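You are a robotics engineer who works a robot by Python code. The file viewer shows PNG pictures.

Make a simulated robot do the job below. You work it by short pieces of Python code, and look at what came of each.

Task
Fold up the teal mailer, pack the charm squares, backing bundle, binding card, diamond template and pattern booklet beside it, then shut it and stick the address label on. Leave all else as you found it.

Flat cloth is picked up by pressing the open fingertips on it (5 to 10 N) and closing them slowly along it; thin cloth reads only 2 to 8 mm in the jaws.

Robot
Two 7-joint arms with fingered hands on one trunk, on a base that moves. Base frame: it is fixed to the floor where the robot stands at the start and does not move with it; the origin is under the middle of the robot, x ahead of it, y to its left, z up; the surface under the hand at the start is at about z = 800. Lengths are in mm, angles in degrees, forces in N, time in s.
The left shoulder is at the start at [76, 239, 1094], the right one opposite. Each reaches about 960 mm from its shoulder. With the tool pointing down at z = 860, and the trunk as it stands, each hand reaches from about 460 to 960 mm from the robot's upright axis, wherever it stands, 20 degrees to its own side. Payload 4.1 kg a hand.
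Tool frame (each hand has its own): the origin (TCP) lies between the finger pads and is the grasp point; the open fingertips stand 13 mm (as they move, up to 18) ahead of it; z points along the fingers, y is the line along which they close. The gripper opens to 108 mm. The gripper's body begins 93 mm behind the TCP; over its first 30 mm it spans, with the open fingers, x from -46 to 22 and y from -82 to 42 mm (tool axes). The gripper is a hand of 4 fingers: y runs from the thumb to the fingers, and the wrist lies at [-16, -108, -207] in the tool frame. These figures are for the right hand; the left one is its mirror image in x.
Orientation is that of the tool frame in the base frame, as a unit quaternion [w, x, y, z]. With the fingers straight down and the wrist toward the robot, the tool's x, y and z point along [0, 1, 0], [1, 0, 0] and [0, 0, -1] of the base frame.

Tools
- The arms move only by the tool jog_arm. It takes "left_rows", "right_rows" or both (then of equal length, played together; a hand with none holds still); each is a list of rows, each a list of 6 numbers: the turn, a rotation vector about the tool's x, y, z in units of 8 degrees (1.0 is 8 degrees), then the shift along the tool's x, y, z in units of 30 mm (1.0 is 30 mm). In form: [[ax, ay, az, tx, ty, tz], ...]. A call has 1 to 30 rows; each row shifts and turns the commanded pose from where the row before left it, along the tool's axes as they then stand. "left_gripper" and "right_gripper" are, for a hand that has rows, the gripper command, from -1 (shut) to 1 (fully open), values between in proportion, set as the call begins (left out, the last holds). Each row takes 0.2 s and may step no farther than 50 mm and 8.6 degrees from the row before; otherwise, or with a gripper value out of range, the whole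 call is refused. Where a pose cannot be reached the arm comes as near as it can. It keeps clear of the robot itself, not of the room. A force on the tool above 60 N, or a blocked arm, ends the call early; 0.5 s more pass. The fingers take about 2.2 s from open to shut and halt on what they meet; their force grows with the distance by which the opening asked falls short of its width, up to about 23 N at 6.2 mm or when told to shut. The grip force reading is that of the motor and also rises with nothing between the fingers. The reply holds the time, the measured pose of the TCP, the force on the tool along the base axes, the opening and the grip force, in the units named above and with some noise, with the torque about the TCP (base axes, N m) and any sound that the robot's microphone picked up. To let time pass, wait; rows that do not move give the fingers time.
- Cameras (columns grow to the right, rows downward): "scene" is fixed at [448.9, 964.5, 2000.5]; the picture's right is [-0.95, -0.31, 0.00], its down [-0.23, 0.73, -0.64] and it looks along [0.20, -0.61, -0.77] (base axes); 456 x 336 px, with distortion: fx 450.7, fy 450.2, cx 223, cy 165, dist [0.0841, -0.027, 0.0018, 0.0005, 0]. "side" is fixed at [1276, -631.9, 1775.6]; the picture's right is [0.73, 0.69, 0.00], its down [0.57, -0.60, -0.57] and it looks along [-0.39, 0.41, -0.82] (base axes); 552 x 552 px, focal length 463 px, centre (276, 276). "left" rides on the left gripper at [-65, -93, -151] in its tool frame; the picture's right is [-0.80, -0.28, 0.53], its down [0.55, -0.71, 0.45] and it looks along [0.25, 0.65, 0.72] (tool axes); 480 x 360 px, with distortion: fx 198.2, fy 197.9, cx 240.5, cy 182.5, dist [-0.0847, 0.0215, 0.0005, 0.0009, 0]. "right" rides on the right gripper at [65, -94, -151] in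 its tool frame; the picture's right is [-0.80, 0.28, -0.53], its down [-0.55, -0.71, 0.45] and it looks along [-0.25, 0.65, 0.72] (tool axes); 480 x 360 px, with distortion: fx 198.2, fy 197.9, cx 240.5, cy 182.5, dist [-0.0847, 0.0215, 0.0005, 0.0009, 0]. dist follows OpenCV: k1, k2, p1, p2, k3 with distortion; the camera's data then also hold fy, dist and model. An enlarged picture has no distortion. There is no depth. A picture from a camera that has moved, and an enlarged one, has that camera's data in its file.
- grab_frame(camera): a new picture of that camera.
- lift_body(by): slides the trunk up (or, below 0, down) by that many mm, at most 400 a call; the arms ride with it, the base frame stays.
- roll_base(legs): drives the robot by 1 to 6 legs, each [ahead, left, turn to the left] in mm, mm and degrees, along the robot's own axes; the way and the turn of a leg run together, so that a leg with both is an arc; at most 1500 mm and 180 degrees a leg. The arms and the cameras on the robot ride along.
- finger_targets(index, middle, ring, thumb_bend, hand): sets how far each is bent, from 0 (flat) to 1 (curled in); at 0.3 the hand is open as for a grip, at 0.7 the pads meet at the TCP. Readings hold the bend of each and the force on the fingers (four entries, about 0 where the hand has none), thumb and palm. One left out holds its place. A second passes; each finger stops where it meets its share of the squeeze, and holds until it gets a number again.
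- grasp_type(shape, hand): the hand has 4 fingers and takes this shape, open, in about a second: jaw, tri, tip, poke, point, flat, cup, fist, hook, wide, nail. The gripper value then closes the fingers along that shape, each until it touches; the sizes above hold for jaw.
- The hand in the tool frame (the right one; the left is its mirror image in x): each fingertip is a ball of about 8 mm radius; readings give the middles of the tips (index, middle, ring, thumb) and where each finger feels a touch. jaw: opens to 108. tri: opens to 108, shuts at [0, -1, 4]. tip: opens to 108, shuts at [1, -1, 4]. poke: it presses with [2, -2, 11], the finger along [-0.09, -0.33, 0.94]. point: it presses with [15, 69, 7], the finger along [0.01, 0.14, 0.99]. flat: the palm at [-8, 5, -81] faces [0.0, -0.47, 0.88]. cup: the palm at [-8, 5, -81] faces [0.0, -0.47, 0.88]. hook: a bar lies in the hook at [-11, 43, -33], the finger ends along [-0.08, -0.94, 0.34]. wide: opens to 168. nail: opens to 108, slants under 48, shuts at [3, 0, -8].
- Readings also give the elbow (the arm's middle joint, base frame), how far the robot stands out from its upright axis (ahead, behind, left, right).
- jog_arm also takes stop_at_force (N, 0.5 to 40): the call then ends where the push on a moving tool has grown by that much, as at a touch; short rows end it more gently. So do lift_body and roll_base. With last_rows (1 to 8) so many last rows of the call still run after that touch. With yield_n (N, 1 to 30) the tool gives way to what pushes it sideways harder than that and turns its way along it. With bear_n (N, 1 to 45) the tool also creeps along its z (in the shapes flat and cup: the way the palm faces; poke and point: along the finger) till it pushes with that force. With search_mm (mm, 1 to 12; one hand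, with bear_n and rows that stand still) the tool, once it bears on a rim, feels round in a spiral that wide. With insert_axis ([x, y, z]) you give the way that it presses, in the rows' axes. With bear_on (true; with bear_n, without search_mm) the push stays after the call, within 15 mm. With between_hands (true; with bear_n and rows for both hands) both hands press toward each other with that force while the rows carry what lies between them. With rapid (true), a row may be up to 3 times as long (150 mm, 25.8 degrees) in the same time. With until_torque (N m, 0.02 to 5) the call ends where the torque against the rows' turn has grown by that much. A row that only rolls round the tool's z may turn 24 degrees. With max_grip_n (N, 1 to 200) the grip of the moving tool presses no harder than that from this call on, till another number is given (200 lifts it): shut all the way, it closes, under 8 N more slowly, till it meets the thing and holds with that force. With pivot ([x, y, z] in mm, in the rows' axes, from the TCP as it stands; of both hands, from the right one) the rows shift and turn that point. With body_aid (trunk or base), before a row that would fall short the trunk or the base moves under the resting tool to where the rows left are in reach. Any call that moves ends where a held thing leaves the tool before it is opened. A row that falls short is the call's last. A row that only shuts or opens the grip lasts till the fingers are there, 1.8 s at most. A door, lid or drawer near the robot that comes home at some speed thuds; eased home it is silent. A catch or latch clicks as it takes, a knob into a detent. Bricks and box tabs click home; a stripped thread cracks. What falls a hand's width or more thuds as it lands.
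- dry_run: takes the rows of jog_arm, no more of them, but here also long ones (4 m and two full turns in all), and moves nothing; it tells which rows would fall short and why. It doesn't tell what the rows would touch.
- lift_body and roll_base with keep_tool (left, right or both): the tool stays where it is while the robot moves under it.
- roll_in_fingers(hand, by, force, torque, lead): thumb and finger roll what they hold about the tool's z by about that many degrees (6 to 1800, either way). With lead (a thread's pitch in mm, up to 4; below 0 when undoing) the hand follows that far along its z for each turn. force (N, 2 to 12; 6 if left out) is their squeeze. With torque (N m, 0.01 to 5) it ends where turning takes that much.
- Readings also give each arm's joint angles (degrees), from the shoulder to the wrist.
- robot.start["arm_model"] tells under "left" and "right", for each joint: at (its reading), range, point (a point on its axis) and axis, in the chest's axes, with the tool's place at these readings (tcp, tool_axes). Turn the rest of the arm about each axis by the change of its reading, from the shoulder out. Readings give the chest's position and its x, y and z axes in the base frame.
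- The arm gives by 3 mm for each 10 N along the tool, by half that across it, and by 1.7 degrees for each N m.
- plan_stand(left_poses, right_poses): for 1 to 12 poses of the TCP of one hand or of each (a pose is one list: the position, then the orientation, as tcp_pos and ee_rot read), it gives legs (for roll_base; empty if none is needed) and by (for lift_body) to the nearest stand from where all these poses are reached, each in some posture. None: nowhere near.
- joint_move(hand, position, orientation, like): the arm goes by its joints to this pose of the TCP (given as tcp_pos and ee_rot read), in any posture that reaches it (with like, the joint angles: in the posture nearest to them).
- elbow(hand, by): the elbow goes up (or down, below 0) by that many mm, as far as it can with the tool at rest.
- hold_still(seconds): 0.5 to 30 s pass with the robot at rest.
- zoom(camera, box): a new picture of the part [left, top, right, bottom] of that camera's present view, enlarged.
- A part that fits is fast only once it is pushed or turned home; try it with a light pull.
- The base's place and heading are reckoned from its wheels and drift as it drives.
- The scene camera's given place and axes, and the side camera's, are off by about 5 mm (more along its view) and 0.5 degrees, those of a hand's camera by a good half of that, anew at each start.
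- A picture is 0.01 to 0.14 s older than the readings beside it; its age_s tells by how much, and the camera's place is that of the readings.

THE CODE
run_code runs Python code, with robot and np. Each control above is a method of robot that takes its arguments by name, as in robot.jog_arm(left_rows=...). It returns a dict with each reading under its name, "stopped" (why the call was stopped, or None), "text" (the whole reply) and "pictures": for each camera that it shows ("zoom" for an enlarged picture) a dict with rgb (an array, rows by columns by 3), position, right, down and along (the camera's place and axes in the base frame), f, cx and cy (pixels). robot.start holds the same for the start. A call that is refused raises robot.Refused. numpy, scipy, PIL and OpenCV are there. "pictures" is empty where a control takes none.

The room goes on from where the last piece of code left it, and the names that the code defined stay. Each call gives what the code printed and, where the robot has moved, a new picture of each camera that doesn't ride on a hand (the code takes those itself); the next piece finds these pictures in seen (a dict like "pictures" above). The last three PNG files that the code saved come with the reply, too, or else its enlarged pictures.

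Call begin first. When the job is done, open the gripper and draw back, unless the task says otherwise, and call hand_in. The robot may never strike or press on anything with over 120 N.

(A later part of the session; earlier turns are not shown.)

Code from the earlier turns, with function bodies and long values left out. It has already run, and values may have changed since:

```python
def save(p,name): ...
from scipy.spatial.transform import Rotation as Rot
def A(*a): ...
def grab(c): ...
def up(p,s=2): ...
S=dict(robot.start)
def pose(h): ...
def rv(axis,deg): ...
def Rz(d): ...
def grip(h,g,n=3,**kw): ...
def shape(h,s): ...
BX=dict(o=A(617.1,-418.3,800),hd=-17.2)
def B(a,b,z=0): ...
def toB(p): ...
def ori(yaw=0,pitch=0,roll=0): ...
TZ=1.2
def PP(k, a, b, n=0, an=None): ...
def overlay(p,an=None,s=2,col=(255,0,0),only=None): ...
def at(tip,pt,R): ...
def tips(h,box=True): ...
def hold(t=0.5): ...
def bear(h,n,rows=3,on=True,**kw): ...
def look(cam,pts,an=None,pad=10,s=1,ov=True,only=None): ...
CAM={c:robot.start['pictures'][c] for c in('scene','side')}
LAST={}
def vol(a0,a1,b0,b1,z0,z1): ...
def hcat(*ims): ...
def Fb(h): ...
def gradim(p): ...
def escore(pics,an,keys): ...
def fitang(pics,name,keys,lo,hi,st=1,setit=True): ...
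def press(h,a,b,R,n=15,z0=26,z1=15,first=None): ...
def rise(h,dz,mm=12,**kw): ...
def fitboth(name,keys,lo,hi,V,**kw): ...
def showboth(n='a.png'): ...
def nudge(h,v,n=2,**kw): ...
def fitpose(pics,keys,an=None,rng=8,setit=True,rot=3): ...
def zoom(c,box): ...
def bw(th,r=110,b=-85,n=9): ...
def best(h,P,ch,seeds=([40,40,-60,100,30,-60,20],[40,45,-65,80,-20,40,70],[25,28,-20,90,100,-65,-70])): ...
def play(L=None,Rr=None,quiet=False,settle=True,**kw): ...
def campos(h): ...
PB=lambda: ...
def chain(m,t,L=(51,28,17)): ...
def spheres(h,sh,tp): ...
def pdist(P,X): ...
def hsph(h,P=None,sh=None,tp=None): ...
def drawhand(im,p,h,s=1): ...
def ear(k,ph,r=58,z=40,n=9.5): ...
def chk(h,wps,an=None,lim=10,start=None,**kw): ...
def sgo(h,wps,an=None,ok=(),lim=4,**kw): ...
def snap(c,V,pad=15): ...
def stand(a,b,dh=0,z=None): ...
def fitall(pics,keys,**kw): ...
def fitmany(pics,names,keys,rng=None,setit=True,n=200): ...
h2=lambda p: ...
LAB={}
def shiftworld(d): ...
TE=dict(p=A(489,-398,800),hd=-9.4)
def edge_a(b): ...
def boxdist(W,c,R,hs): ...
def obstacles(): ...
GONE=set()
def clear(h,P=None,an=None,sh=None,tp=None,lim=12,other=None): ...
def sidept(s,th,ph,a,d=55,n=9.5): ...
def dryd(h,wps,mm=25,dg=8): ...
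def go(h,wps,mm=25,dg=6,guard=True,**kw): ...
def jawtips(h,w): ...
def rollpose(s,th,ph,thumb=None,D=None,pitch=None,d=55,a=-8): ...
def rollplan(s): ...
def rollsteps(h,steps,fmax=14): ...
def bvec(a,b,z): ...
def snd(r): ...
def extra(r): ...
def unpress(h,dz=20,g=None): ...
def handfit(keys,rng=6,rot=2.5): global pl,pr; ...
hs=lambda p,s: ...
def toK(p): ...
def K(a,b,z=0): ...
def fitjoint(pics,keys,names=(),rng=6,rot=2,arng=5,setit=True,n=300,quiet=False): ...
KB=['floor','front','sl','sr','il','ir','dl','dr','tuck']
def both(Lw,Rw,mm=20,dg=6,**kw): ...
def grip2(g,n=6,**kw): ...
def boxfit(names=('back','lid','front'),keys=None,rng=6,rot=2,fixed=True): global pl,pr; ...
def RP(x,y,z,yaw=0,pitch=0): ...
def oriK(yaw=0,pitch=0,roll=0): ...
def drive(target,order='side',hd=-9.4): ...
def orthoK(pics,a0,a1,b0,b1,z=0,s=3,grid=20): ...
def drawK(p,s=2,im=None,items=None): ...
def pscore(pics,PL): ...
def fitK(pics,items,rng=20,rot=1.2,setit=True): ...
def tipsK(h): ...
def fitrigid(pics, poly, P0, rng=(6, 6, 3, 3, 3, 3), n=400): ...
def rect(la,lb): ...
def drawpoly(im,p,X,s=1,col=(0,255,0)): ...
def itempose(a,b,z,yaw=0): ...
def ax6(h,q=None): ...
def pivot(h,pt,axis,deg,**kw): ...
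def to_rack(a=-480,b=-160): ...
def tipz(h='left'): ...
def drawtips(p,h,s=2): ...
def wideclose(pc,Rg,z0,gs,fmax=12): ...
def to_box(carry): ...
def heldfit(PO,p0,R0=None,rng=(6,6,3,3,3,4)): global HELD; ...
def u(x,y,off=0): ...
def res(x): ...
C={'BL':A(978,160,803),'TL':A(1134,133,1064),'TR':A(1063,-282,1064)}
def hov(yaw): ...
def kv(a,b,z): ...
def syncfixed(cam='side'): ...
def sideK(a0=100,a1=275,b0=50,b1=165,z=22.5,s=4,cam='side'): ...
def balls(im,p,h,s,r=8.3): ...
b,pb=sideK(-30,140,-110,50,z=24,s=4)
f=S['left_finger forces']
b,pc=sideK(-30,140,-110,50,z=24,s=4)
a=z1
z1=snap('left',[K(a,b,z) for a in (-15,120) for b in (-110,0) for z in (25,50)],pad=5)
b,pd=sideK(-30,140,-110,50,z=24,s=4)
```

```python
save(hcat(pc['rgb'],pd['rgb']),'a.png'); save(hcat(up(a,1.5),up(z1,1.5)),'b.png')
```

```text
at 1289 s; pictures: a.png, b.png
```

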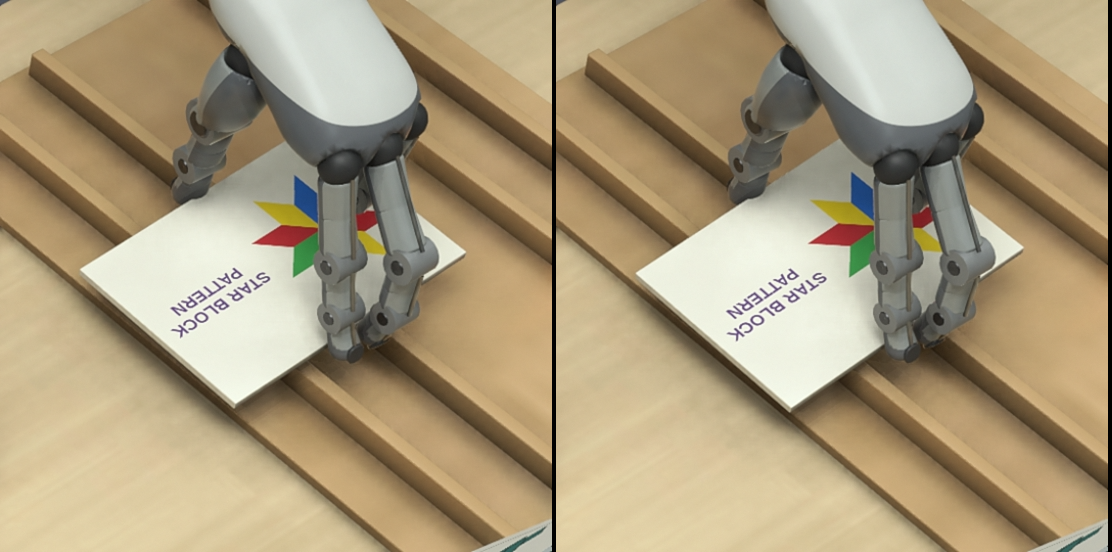

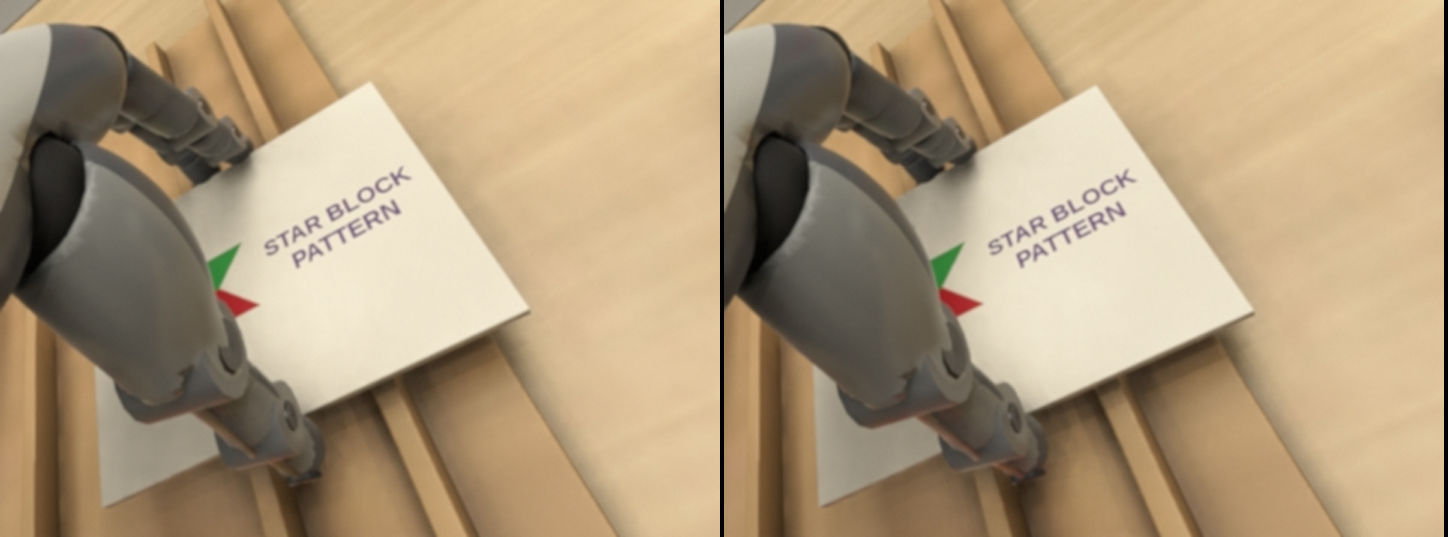

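```python
BK=np.array([[-52.5,-74,0],[-52.5,74,0],[52.5,74,0],[52.5,-74,0.]])
ims=[]
for i in range(3):
    hold(8); print(S['left_gripper_width'],S['left_finger forces'],S['left_fingertips'])
    ims.append(sideK(-30,140,-110,50,z=24,s=4)[1]['rgb'])
save(hcat(*ims),'a.png')
```

```text
103.8 [3.3, 3.4, 0.1, 0.0, 7.0, 0.0] [[-8.9, 59.4, 4.9], [8.4, 59.3, 5.0], [28.5, -4.1, -71.5], [6.9, -57.0, 2.5]]
102.6 [1.9, 3.6, 0.0, 0.1, 5.6, 0.0] [[-8.5, 59.9, 3.9], [10.0, 59.8, 4.1], [28.5, -4.1, -71.5], [7.6, -56.9, 1.1]]
103.1 [2.2, 3.6, 0.0, 0.0, 5.9, 0.0] [[-9.0, 58.8, 4.7], [9.0, 59.0, 4.6], [28.5, -4.1, -71.5], [7.5, -57.7, 1.4]]
at 1313 s; pictures: scene, side, a.png
```

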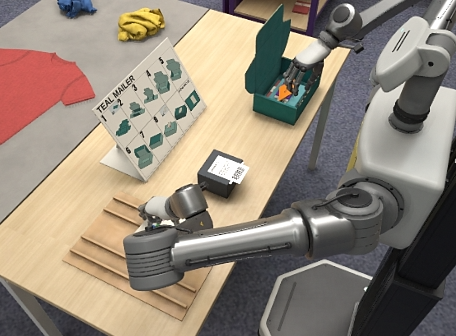

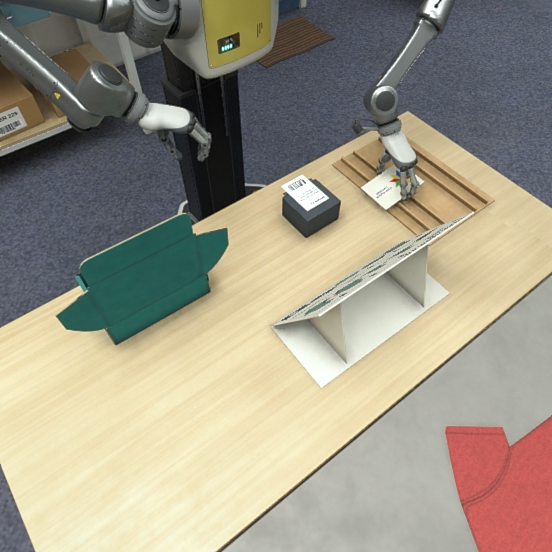

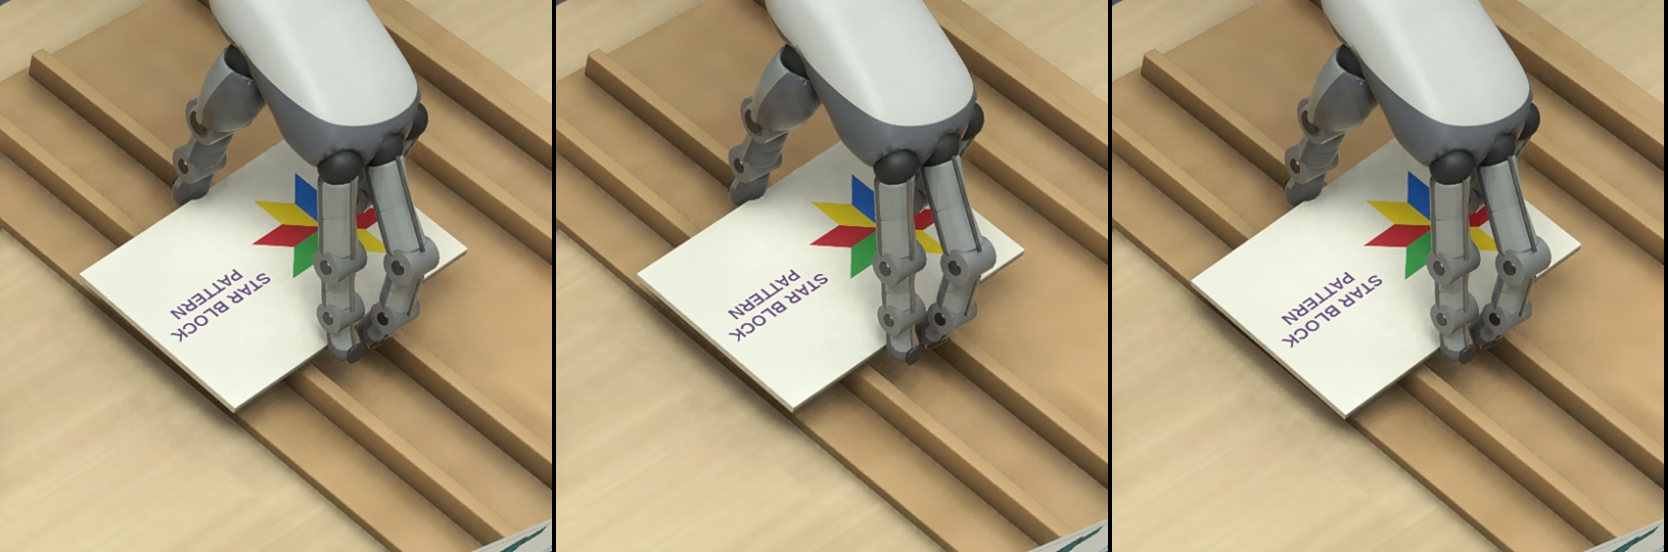

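```python
r=nudge('left',kv(0,0,-11),8,stop_at_force=3); print(tipsK('left'))
grip('left',1,5,max_grip_n=200); hold(0.5)
d=A(52.5,-35.8,22.2)-toK(pose('left')[0]); print(d)
r=nudge('left',kv(*d),4,stop_at_force=3); hold(0.5); print(tipsK('left'),S['left_finger forces'])
ims=[sideK(-30,140,-110,50,z=24,s=4)[1]['rgb']]
grip('left',0.86,6); hold(0.5); print(S['left_gripper_width'],S['left_finger forces'],S['left_fingertips'])
f=S['left_finger forces']
if f[0]>1 and f[1]>1 and f[4]>3:
    nudge('left',kv(0,0,12),5); hold(0.5); print(S['left_gripper_width'],S['left_finger forces'],S['left_fingertips'])
    ims.append(sideK(-30,140,-110,50,z=24,s=4)[1]['rgb']); hold(8); print(S['left_gripper_width'],S['left_finger forces'],S['left_fingertips'])
ims.append(sideK(-30,140,-110,50,z=24,s=4)[1]['rgb'])
save(hcat(*ims),'a.png')
```

```text
[[111.8 -42.3  24.3]
 [110.9 -24.5  23.7]
 [ 45.9  -5.3  98.3]
 [ -5.8 -27.   24.2]]
[ 0.7 -1.9 -4.4]
  !! stopped in row 4 (left hand): the force on the tool changed by as much as was asked; the commanded pose now lies on the row's line, as far along as the tool got []
[[112.7 -43.4  21.8]
 [112.9 -24.2  21.4]
 [ 46.4  -5.6  96.5]
 [ -7.2 -27.4  21.3]] [2.9, 0.4, 0.1, 0.0, 2.9, 0.0]
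103.6 [6.2, 5.1, 0.0, 0.0, 11.0, 0.0] [[-10.0, 60.1, 4.4], [9.3, 60.5, 5.1], [27.2, -3.3, -71.8], [6.8, -56.4, 3.4]]
102.3 [4.8, 4.1, 0.0, 0.0, 9.1, 0.0] [[-10.3, 59.6, 3.7], [8.1, 58.9, 4.0], [27.2, -3.3, -71.8], [7.1, -57.3, 2.0]]
103.4 [4.2, 3.6, 0.0, 0.0, 8.2, 0.0] [[-10.3, 59.3, 4.9], [8.6, 60.1, 4.6], [27.2, -3.3, -71.8], [7.1, -57.3, 2.0]]
at 1332 s; pictures: scene, side, a.png
```

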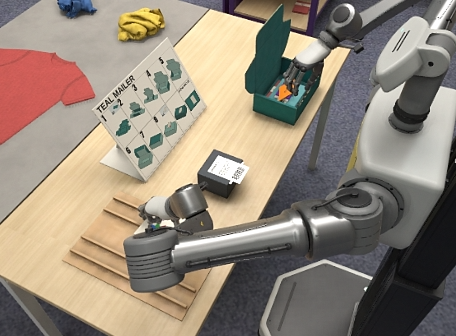

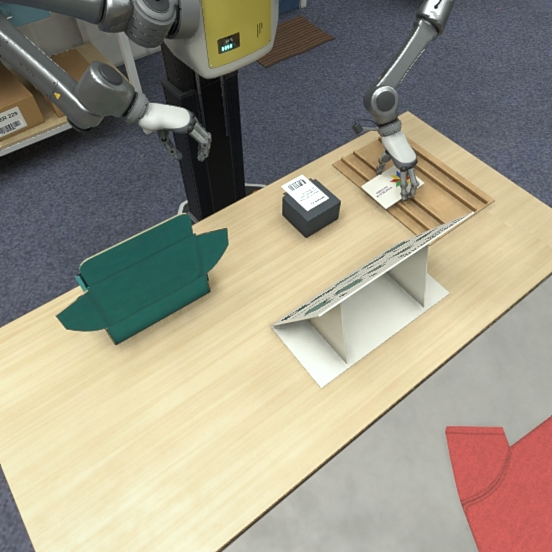

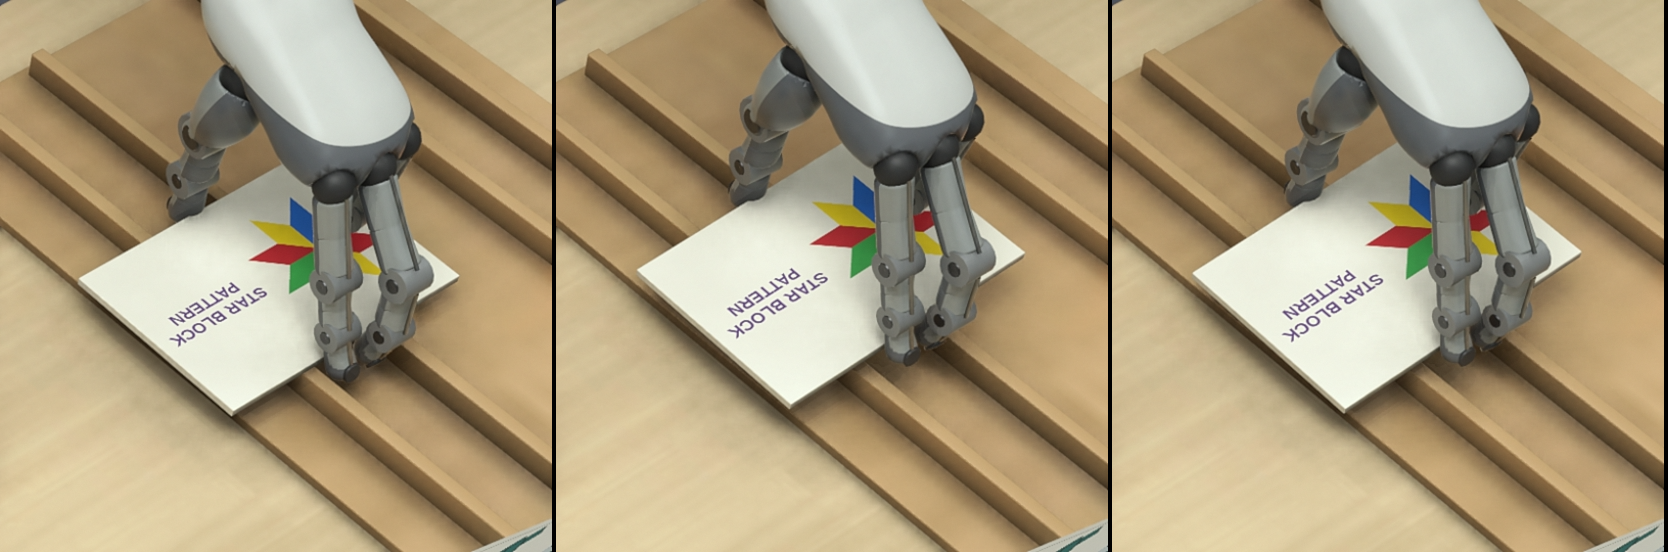

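```python
GONE.add('bk')
to_box(lambda:RP(500,170,1020,-15,1))
print(S['left_gripper_width'],S['left_finger forces'])
both((B(-60,130,170),ori(-20,1)),(B(-50,-200,170),ori(68)),mm=18,dg=5,quiet=True)
boxfit(names=('back','lid'),rng=18,rot=5,fixed=False)
print(S['left_gripper_width'],S['left_finger forces'])
```

```text
103.4 [4.9, 4.3, 0.1, 0.0, 9.4, 0.0]
[3.6, -319.2, -9.4]
103.2 [5.2, 4.2, 0.0, 0.1, 9.7, 0.0]
(array([ 592.3, -412.9,  800. ]), -14.12, {'back': 89.9, 'lid': -2.9}, 0.39)
101.2 [0.3, 6.0, 0.1, 0.0, 5.8, 0.0]
at 1348 s; pictures: scene, side, a.png
```

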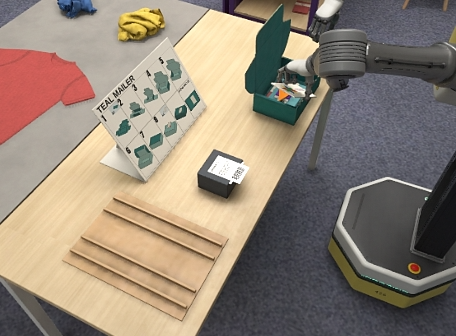

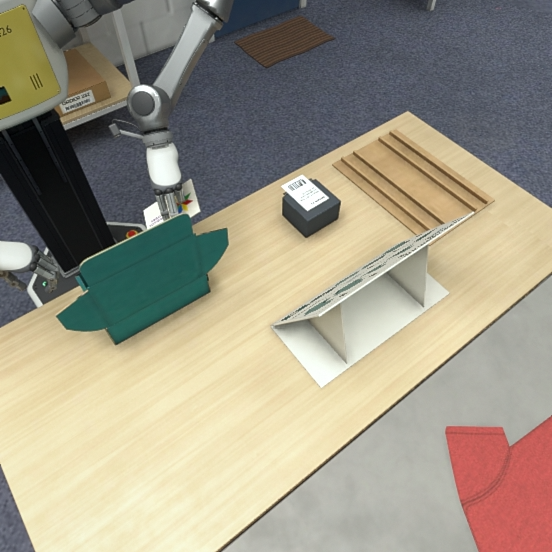

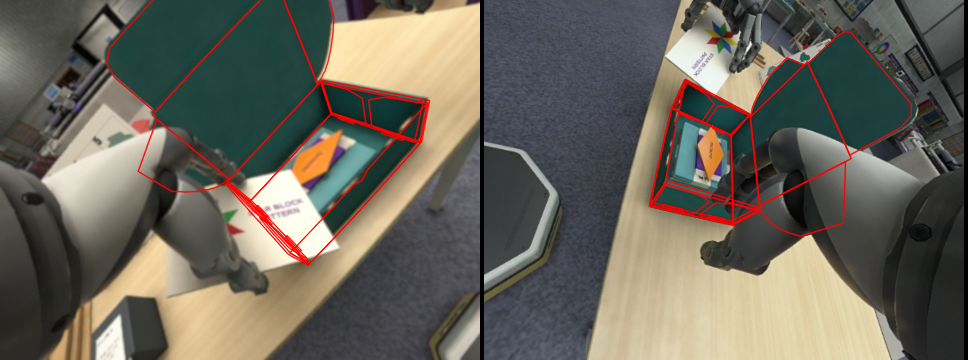

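```python
go('left',(B(3,5,140),ori(0,1)),mm=18,dg=4,guard=False,quiet=True)
print(S['left_gripper_width'],S['left_finger forces'],S['left_fingertips'])
pl=grab('left');pr=grab('right')
save(hcat(overlay(pl,s=2),overlay(pr,s=2)),'b.png')
```

```text
102.0 [0.0, 4.4, 0.1, 0.1, 4.3, 0.0] [[-9.0, 56.1, 5.0], [9.1, 60.9, 5.3], [27.2, -3.3, -71.8], [6.3, -56.5, 3.5]]
at 1351 s; pictures: scene, side, b.png
```

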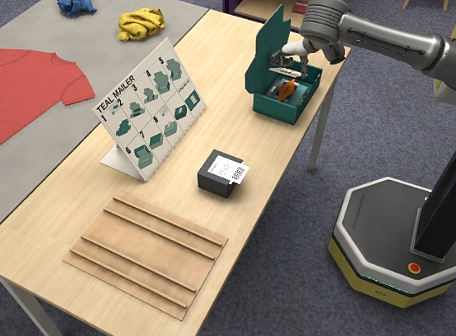

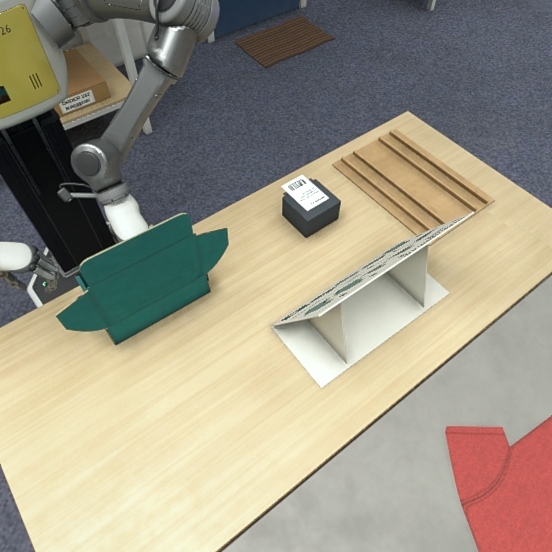

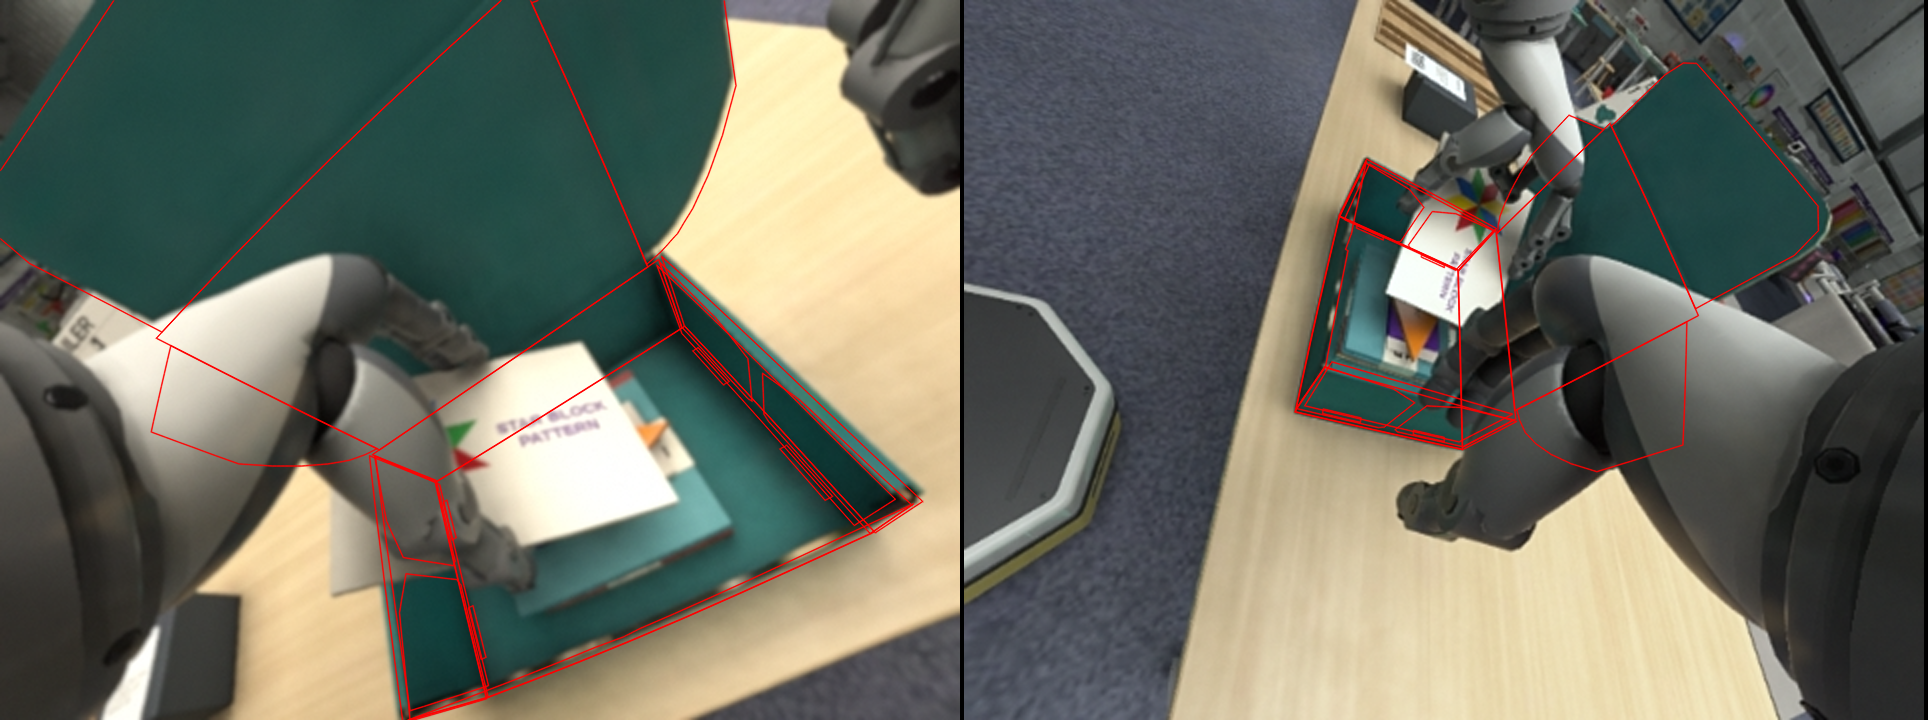

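```python
p,R=pose('left')
Pi=fitrigid([pl,pr],BK,(p+R@A(1,1.5,7),Rz(BX['hd'])@rv([1,0,0],30)),rng=(3,5,5,12,4,4),n=300)
HELD=(R.T@(Pi[0]-p),R.T@Pi[1]); e=np.degrees(Rot.from_matrix(Rz(-BX['hd'])@Pi[1]).as_rotvec()); print(HELD[0],e,toB(Pi[0]))
save(hcat(drawpoly(up(pl,1).copy(),pl,Pi[0]+BK@Pi[1].T),drawpoly(up(pr,1).copy(),pr,Pi[0]+BK@Pi[1].T)),'a.png')
rl=-min(e[0]-3,28); Rg=ori(0,1,rl)
W=[(B(4,0,95)-Rg@HELD[0],Rg),(B(4,0,52)-Rg@HELD[0],Rg)]
print(chk('left',W),dryd('left',W))
```

```text
fit [ 1.   2.   3.6  3.6  2.  -1.5] 0.73
[0.9 2.6 2.9] [33.6  2.4 -0.9] [  4.7   6.7 134.7]
{} every row is in reach
at 1351 s; pictures: scene, side, a.png
```

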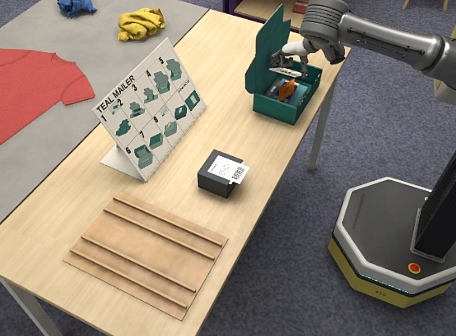

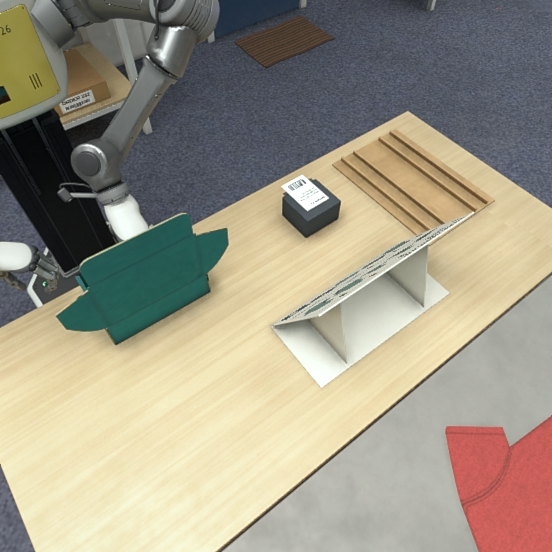

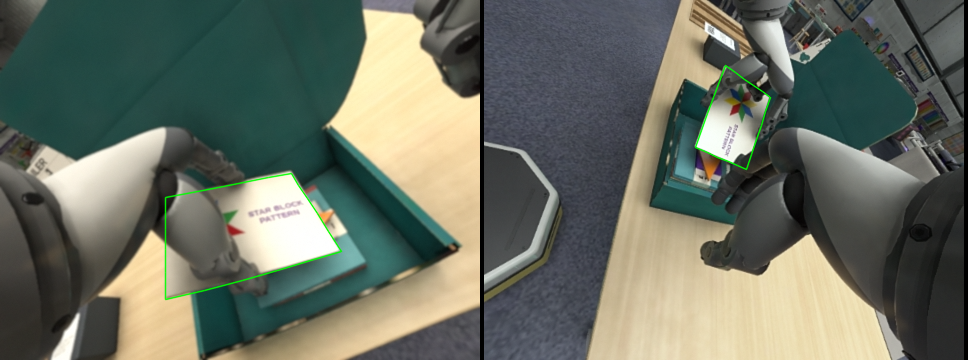

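```python
go('left',(B(3.5,0,95)-Rg@HELD[0],Rg),mm=10,dg=5,quiet=True); print(S['left_finger forces'])
r=go('left',(B(3.5,0,50)-Rg@HELD[0],Rg),mm=5,stop_at_force=2,quiet=True); print(toB(pose('left')[0]),tips('left'),S['left_finger forces'])
pl=grab('left');pr=grab('right'); save(hcat(up(pl,2),up(pr,2)),'a.png')
```

```text
[0.0, 4.5, 0.0, 0.1, 4.5, 0.1]
  !! stopped in row 10 (left hand): the force on the tool changed by as much as was asked; the commanded pose now lies on the row's line, as far along as the tool got []
[ 0.6 -1.4 55.3] [[ 56.8 -12.3  56. ]
 [ 62.6   5.3  48.3]
 [ -6.7  54.6 104.9]
 [-55.8   2.1  48.4]] [0.6, 3.5, 0.0, 0.0, 3.5, 0.0]
at 1356 s; pictures: scene, side, a.png
```

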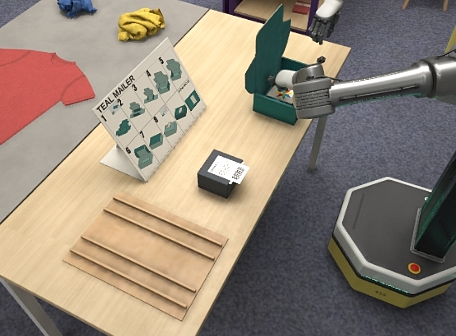

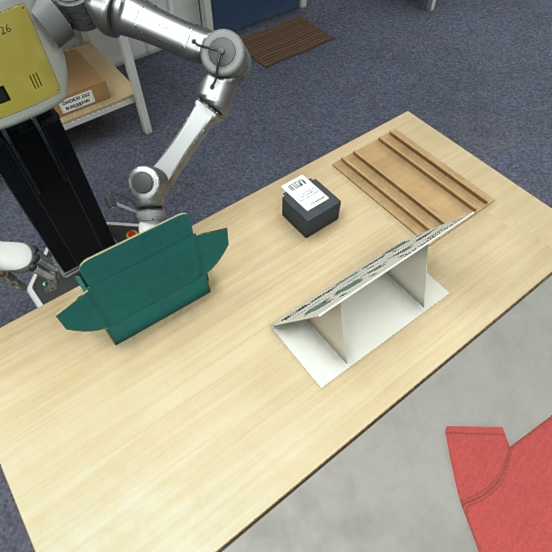

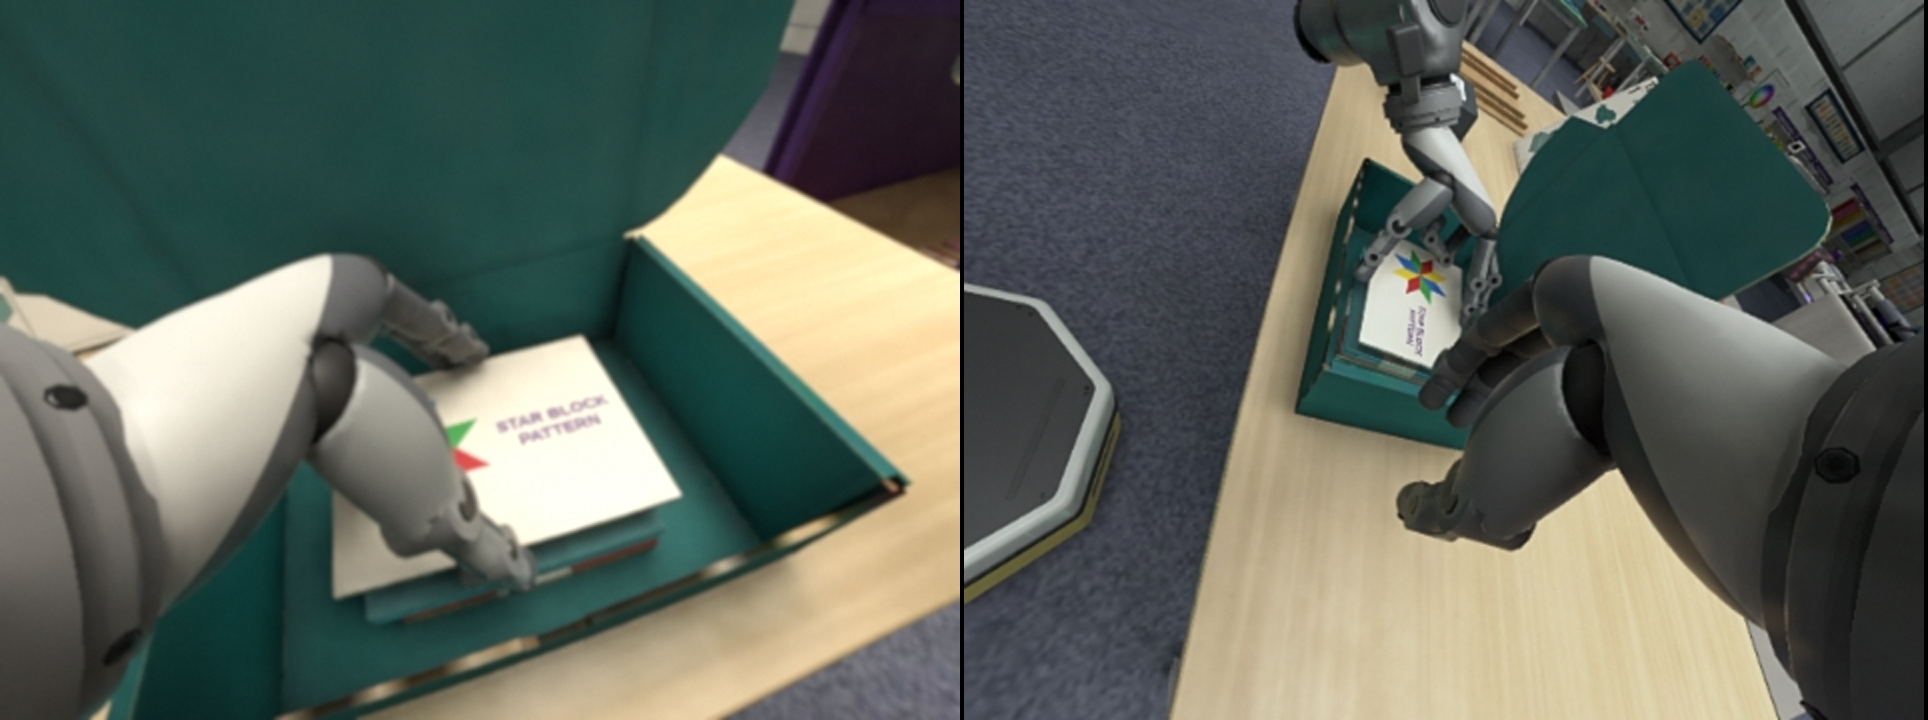

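```python
grip('left',1,6,max_grip_n=200); print(S['left_gripper_width'],S['left_finger forces'],tips('left'))
rise('left',15,mm=3,quiet=True); pl=grab('left'); a=up(pl,2); print(S['left_finger forces'])
rise('left',75,mm=10,quiet=True)
go('left',(B(-40,40,175),ori(-15)),mm=20,quiet=True)
pl=grab('left');pr=grab('right'); save(hcat(a,up(pl,2)),'a.png')
```

```text
103.8 [0.3, 0.4, 0.0, 0.1, 0.3, 0.0] [[ 58.5 -10.8  55.9]
 [ 62.3   4.5  47.2]
 [ -6.6  54.6 105. ]
 [-56.9   4.   50. ]]
[0.1, 0.0, 0.1, 0.0, 0.0, 0.0]
at 1365 s; pictures: scene, side, a.png
```

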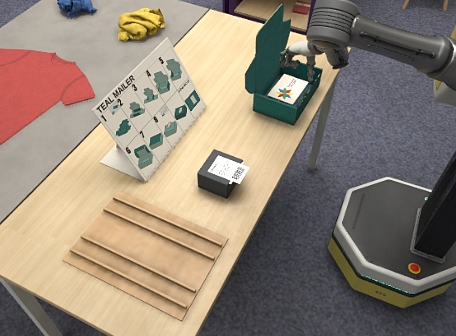

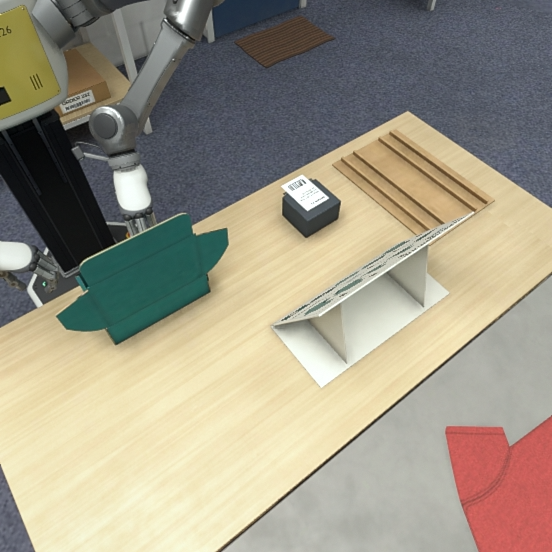

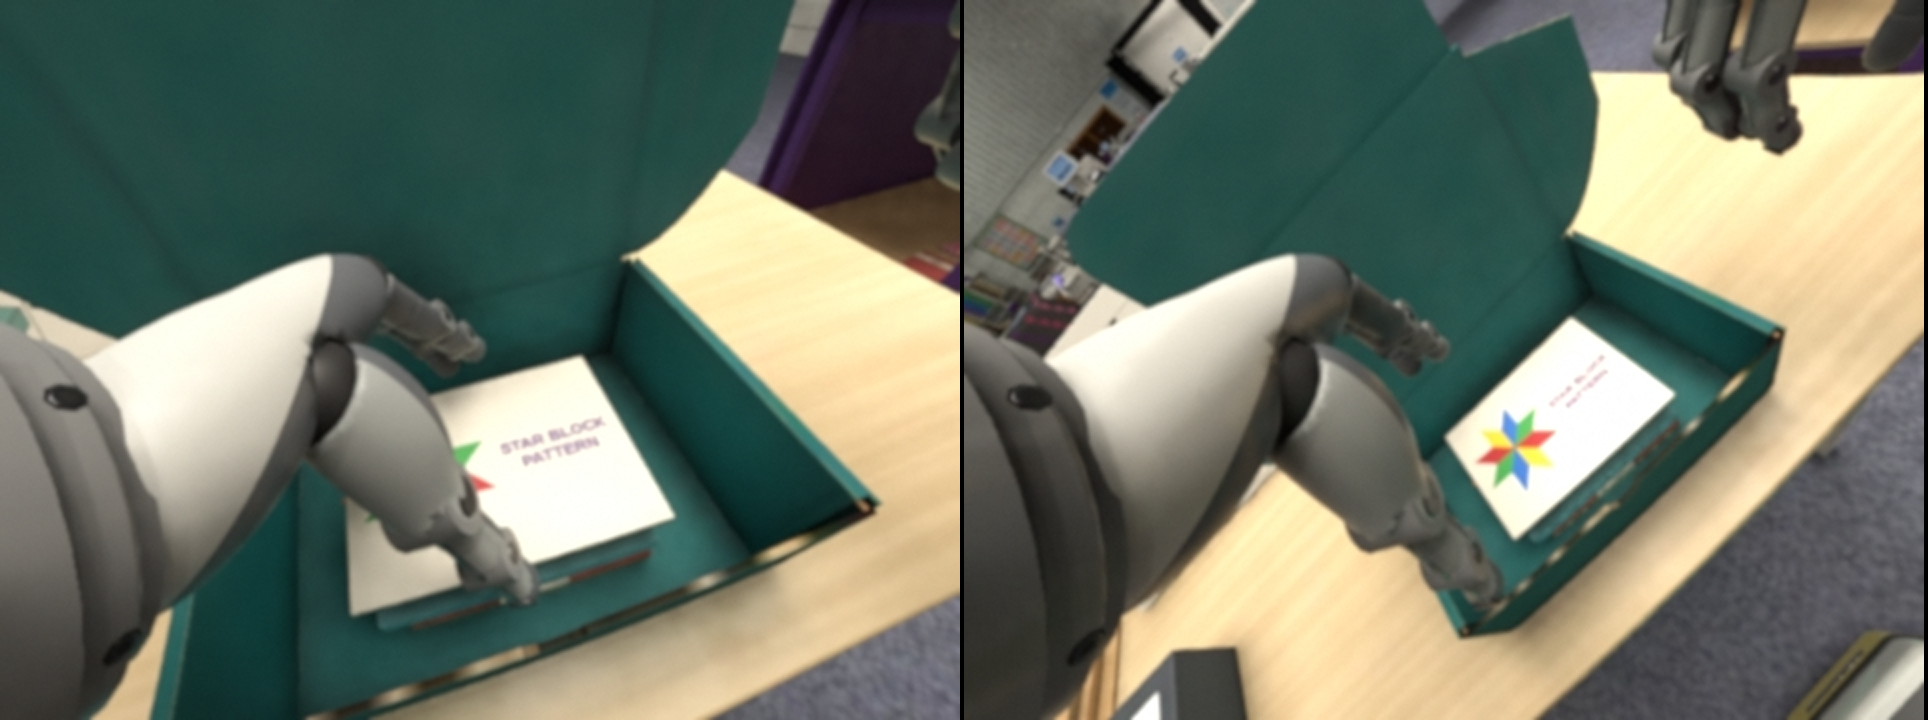

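```python
both((B(-110,130,200),ori(-45,5)),(B(-110,-200,200),ori(60,5)),mm=25,dg=7,quiet=True)
stand(-530,0,0)
both((B(-40,170,180),ori(-60,5)),(B(-40,-170,180),ori(60,5)),mm=25,dg=7,quiet=True)
boxfit(names=('back','lid'),rng=12,rot=3,fixed=False)
FIX={}
def zoom(c,box):
    p=dict(robot.zoom(camera=c,box=[int(b) for b in box])['pictures']['zoom'])
    if c in FIX:
        Q,t=FIX[c]; p['position']=Q@A(p['position'])+t
        for k in('right','down','along'): p[k]=Q@A(p[k])
    return p
CAM0={c:grab(c) for c in('scene','side')}
def setfix(c,Q,t):
    FIX[c]=(Q,t); p=dict(CAM0[c]); p['position']=Q@A(p['position'])+t
    for k in('right','down','along'): p[k]=Q@A(p[k])
    CAM[c]=p
def sync(rng=30,rot=4):
    V=vol(-110,140,-220,220,0,0)+vol(60,130,-140,140,325,330)
    for c in('side','scene'):
        look(c,V,ov=False)
        o,hd,_,sc=fitjoint([LAST[c]],KB+['back','lid'],[],rng=rng,rot=rot,setit=False,n=700,quiet=True)
        Q=Rz(BX['hd']-hd); t=BX['o']-Q@o; Q0,t0=FIX.get(c,(np.eye(3),np.zeros(3)))
        setfix(c,Q@Q0,Q@t0+t); print(c,BX['o']-o,round(BX['hd']-hd,2),sc); look(c,V,ov=False)
    showboth('b.png')
for c in('side','scene'): setfix(c,np.eye(3),np.zeros(3))
sync(35,4)
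```

```text
[80.2, -287.5, -13.8] [-526.8   -1.2  437. ]
(array([ 592. , -413.5,  800. ]), -14.39, {'back': 88.1, 'lid': -0.2}, 0.47)
side [-28.4 -16.2   0. ] -2.85 0.28
scene [-30.8 -17.8   0. ] -3.4 0.44
at 1372 s; pictures: scene, side, a.png, b.png
```

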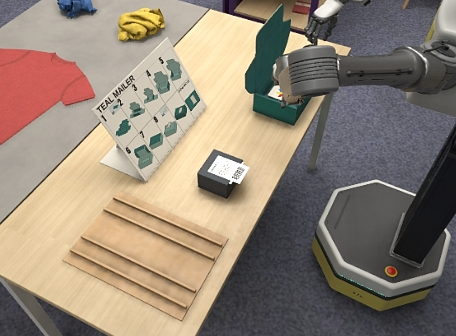

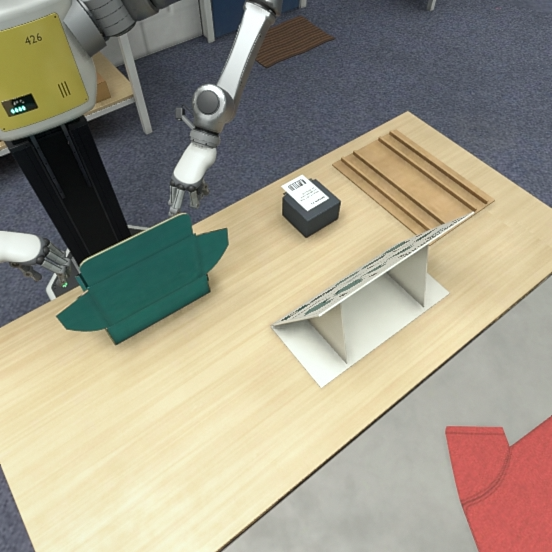

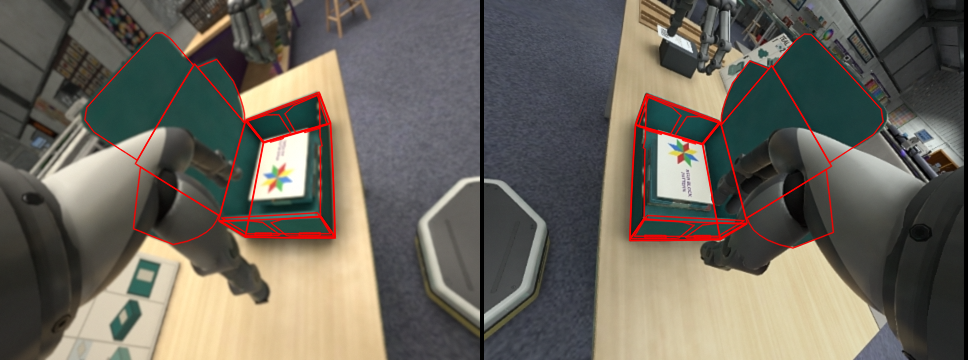

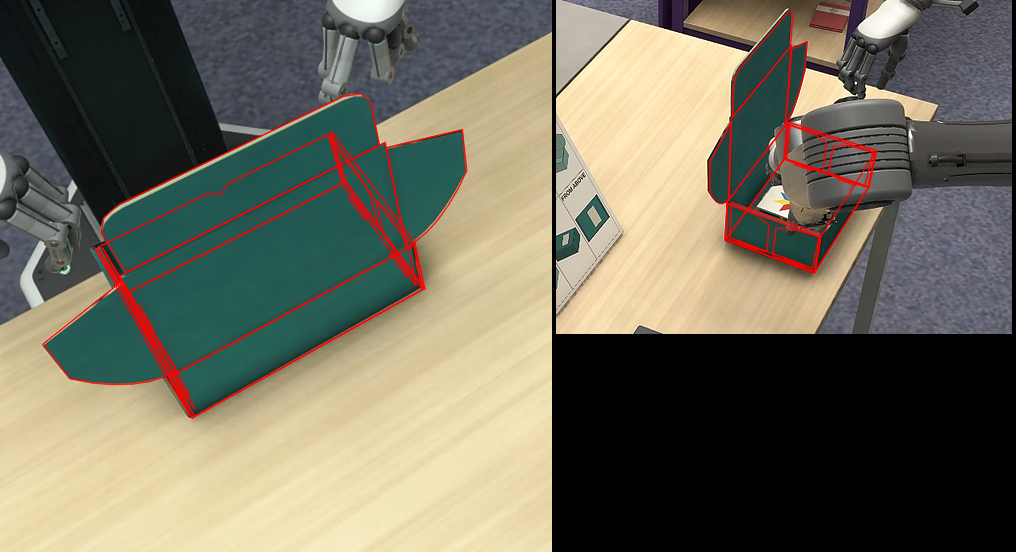

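```python
LAB0={k:v.copy() for k,v in LAB.items()}; C0={k:v.copy() for k,v in C.items()}; TE0=dict(TE)
def resync_world():
    Q,t=FIX['side']; Q2,t2=FIX['scene']; f=lambda x:(Q@x+t+Q2@x+t2)/2
    for k in LAB0: LAB[k]=f(LAB0[k])
    for k in C0: C[k]=f(C0[k])
    TE['p']=f(TE0['p']); TE['hd']=TE0['hd']+np.degrees(np.arctan2(Q[1,0]+Q2[1,0],Q[0,0]+Q2[0,0]))
resync_world()
def mkR(z,y):
    z=A(z,)*1.0 if False else np.array(z,float); y=np.array(y,float); z/=np.linalg.norm(z); y=y-z*(y@z); y/=np.linalg.norm(y)
    return Rz(BX['hd'])@np.c_[np.cross(y,z),y,z]
def sideR(h,psi,dn=15):   # fingers point inward, psi>0: toward the robot
    g=1 if h=='right' else -1; c,s=np.cos(np.radians(psi)),np.sin(np.radians(psi)); d=np.radians(dn)
    return mkR([-s*np.cos(d),g*c*np.cos(d),-np.sin(d)],[c,g*s,0])
def flap_pose(h,th,r=60,off=9.8,s=112):
    k='dr' if h=='right' else 'dl'; g=1 if h=='right' else -1
    Tp=np.array(S[h+'_fingertips']); tip=(Tp[0]+Tp[1])/2
    psi=np.interp(th,[0,40,125],[22,18,-12])
    return at(tip,B(*PP(k,167.5+s,-g*(117+r),-off,{k:th})),sideR(h,psi))
print(TZ,S['left_joint angles'],S['right_joint angles'])
shape('right','tri')
hp=PP('tuck',350,-35); print(hp)
HW=[(B(-20,60,360),ori(-10,10)),(B(hp[0],hp[1],360),ori(0,5)),(B(*hp),ori(0,5))]
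print(chk('left',HW),dryd('left',HW))
p0=flap_pose('right',-15)
RW=[(B(-30,-260,200),sideR('right',0,50)),(p0[0]+bvec(0,-50,0),p0[1]),p0]
print(chk('right',RW),dryd('right',RW+[flap_pose('right',t) for t in range(0,131,15)]))
for t in (0,30,60,90,110,128): print(t,toB(flap_pose('right',t)[0]),clear('right',flap_pose('right',t),{'dr':t},other=hsph('left',HW[-1])))
```

```text
1.2 [102.1, 76.2, -134.9, 131.8, 3.3, -8.2, 81.4] [99.1, 75.9, -123.5, 119.7, -70.7, 8.8, 159.4]
[ 93.9 -35.  266.5]
{'tuck:ring2': -8.0} every row is in reach
{} every row is in reach
0 [  46.6 -203.4  197.1] ['dr:idx3 -1']
30 [  14.  -197.4  198.2] ['dr:idx3 -1']
60 [ -14.3 -170.9  199.1] ['dr:idx3 -1']
90 [ -29.  -131.2  199.6] ['dr:idx3 -1']
110 [ -28.8 -102.6  199.6] ['dr:idx3 -1']
128 [-21.9 -79.2 199.4] ['dr:idx3 -1']
at 1373 s; pictures: scene, side
```

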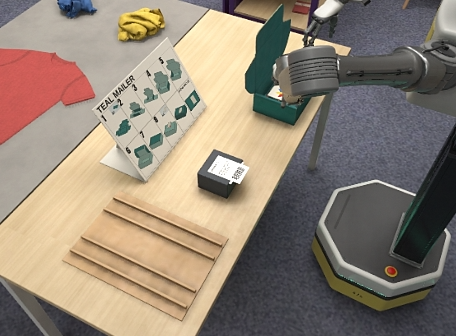

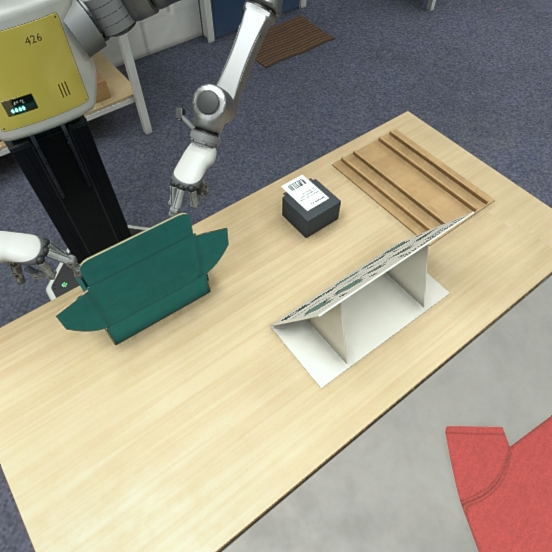

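```python
shape('left','jaw'); grip('left',-0.15,6)
print(chk('left',HW))
sgo('left',HW[:2],mm=25,dg=6,quiet=True)
VL=vol(30,140,-200,200,150,400)
sgo('left',HW[2],mm=10,quiet=True,stop_at_force=3)
a=look('side',VL,ov=False); b=look('scene',VL,ov=False)
grip('left',-1,8,max_grip_n=200); hold(0.5)
print(S['left_gripper_width'],S['left_finger forces'],Fb('left'),tips('left'))
save(hcat(a,look('side',VL),look('scene',VL)),'a.png')
```

```text
{}
0.3 [12.9, 5.1, 4.1, 0.0, 22.3, 0.0] [-0.2 -0.7 -0.5] [[ 97.4 -43.8 264. ]
 [ 98.5 -24.  264.6]
 [ 97.4  -9.1 267.6]
 [ 84.  -36.3 263.8]]
at 1391 s; pictures: scene, side, a.png
```

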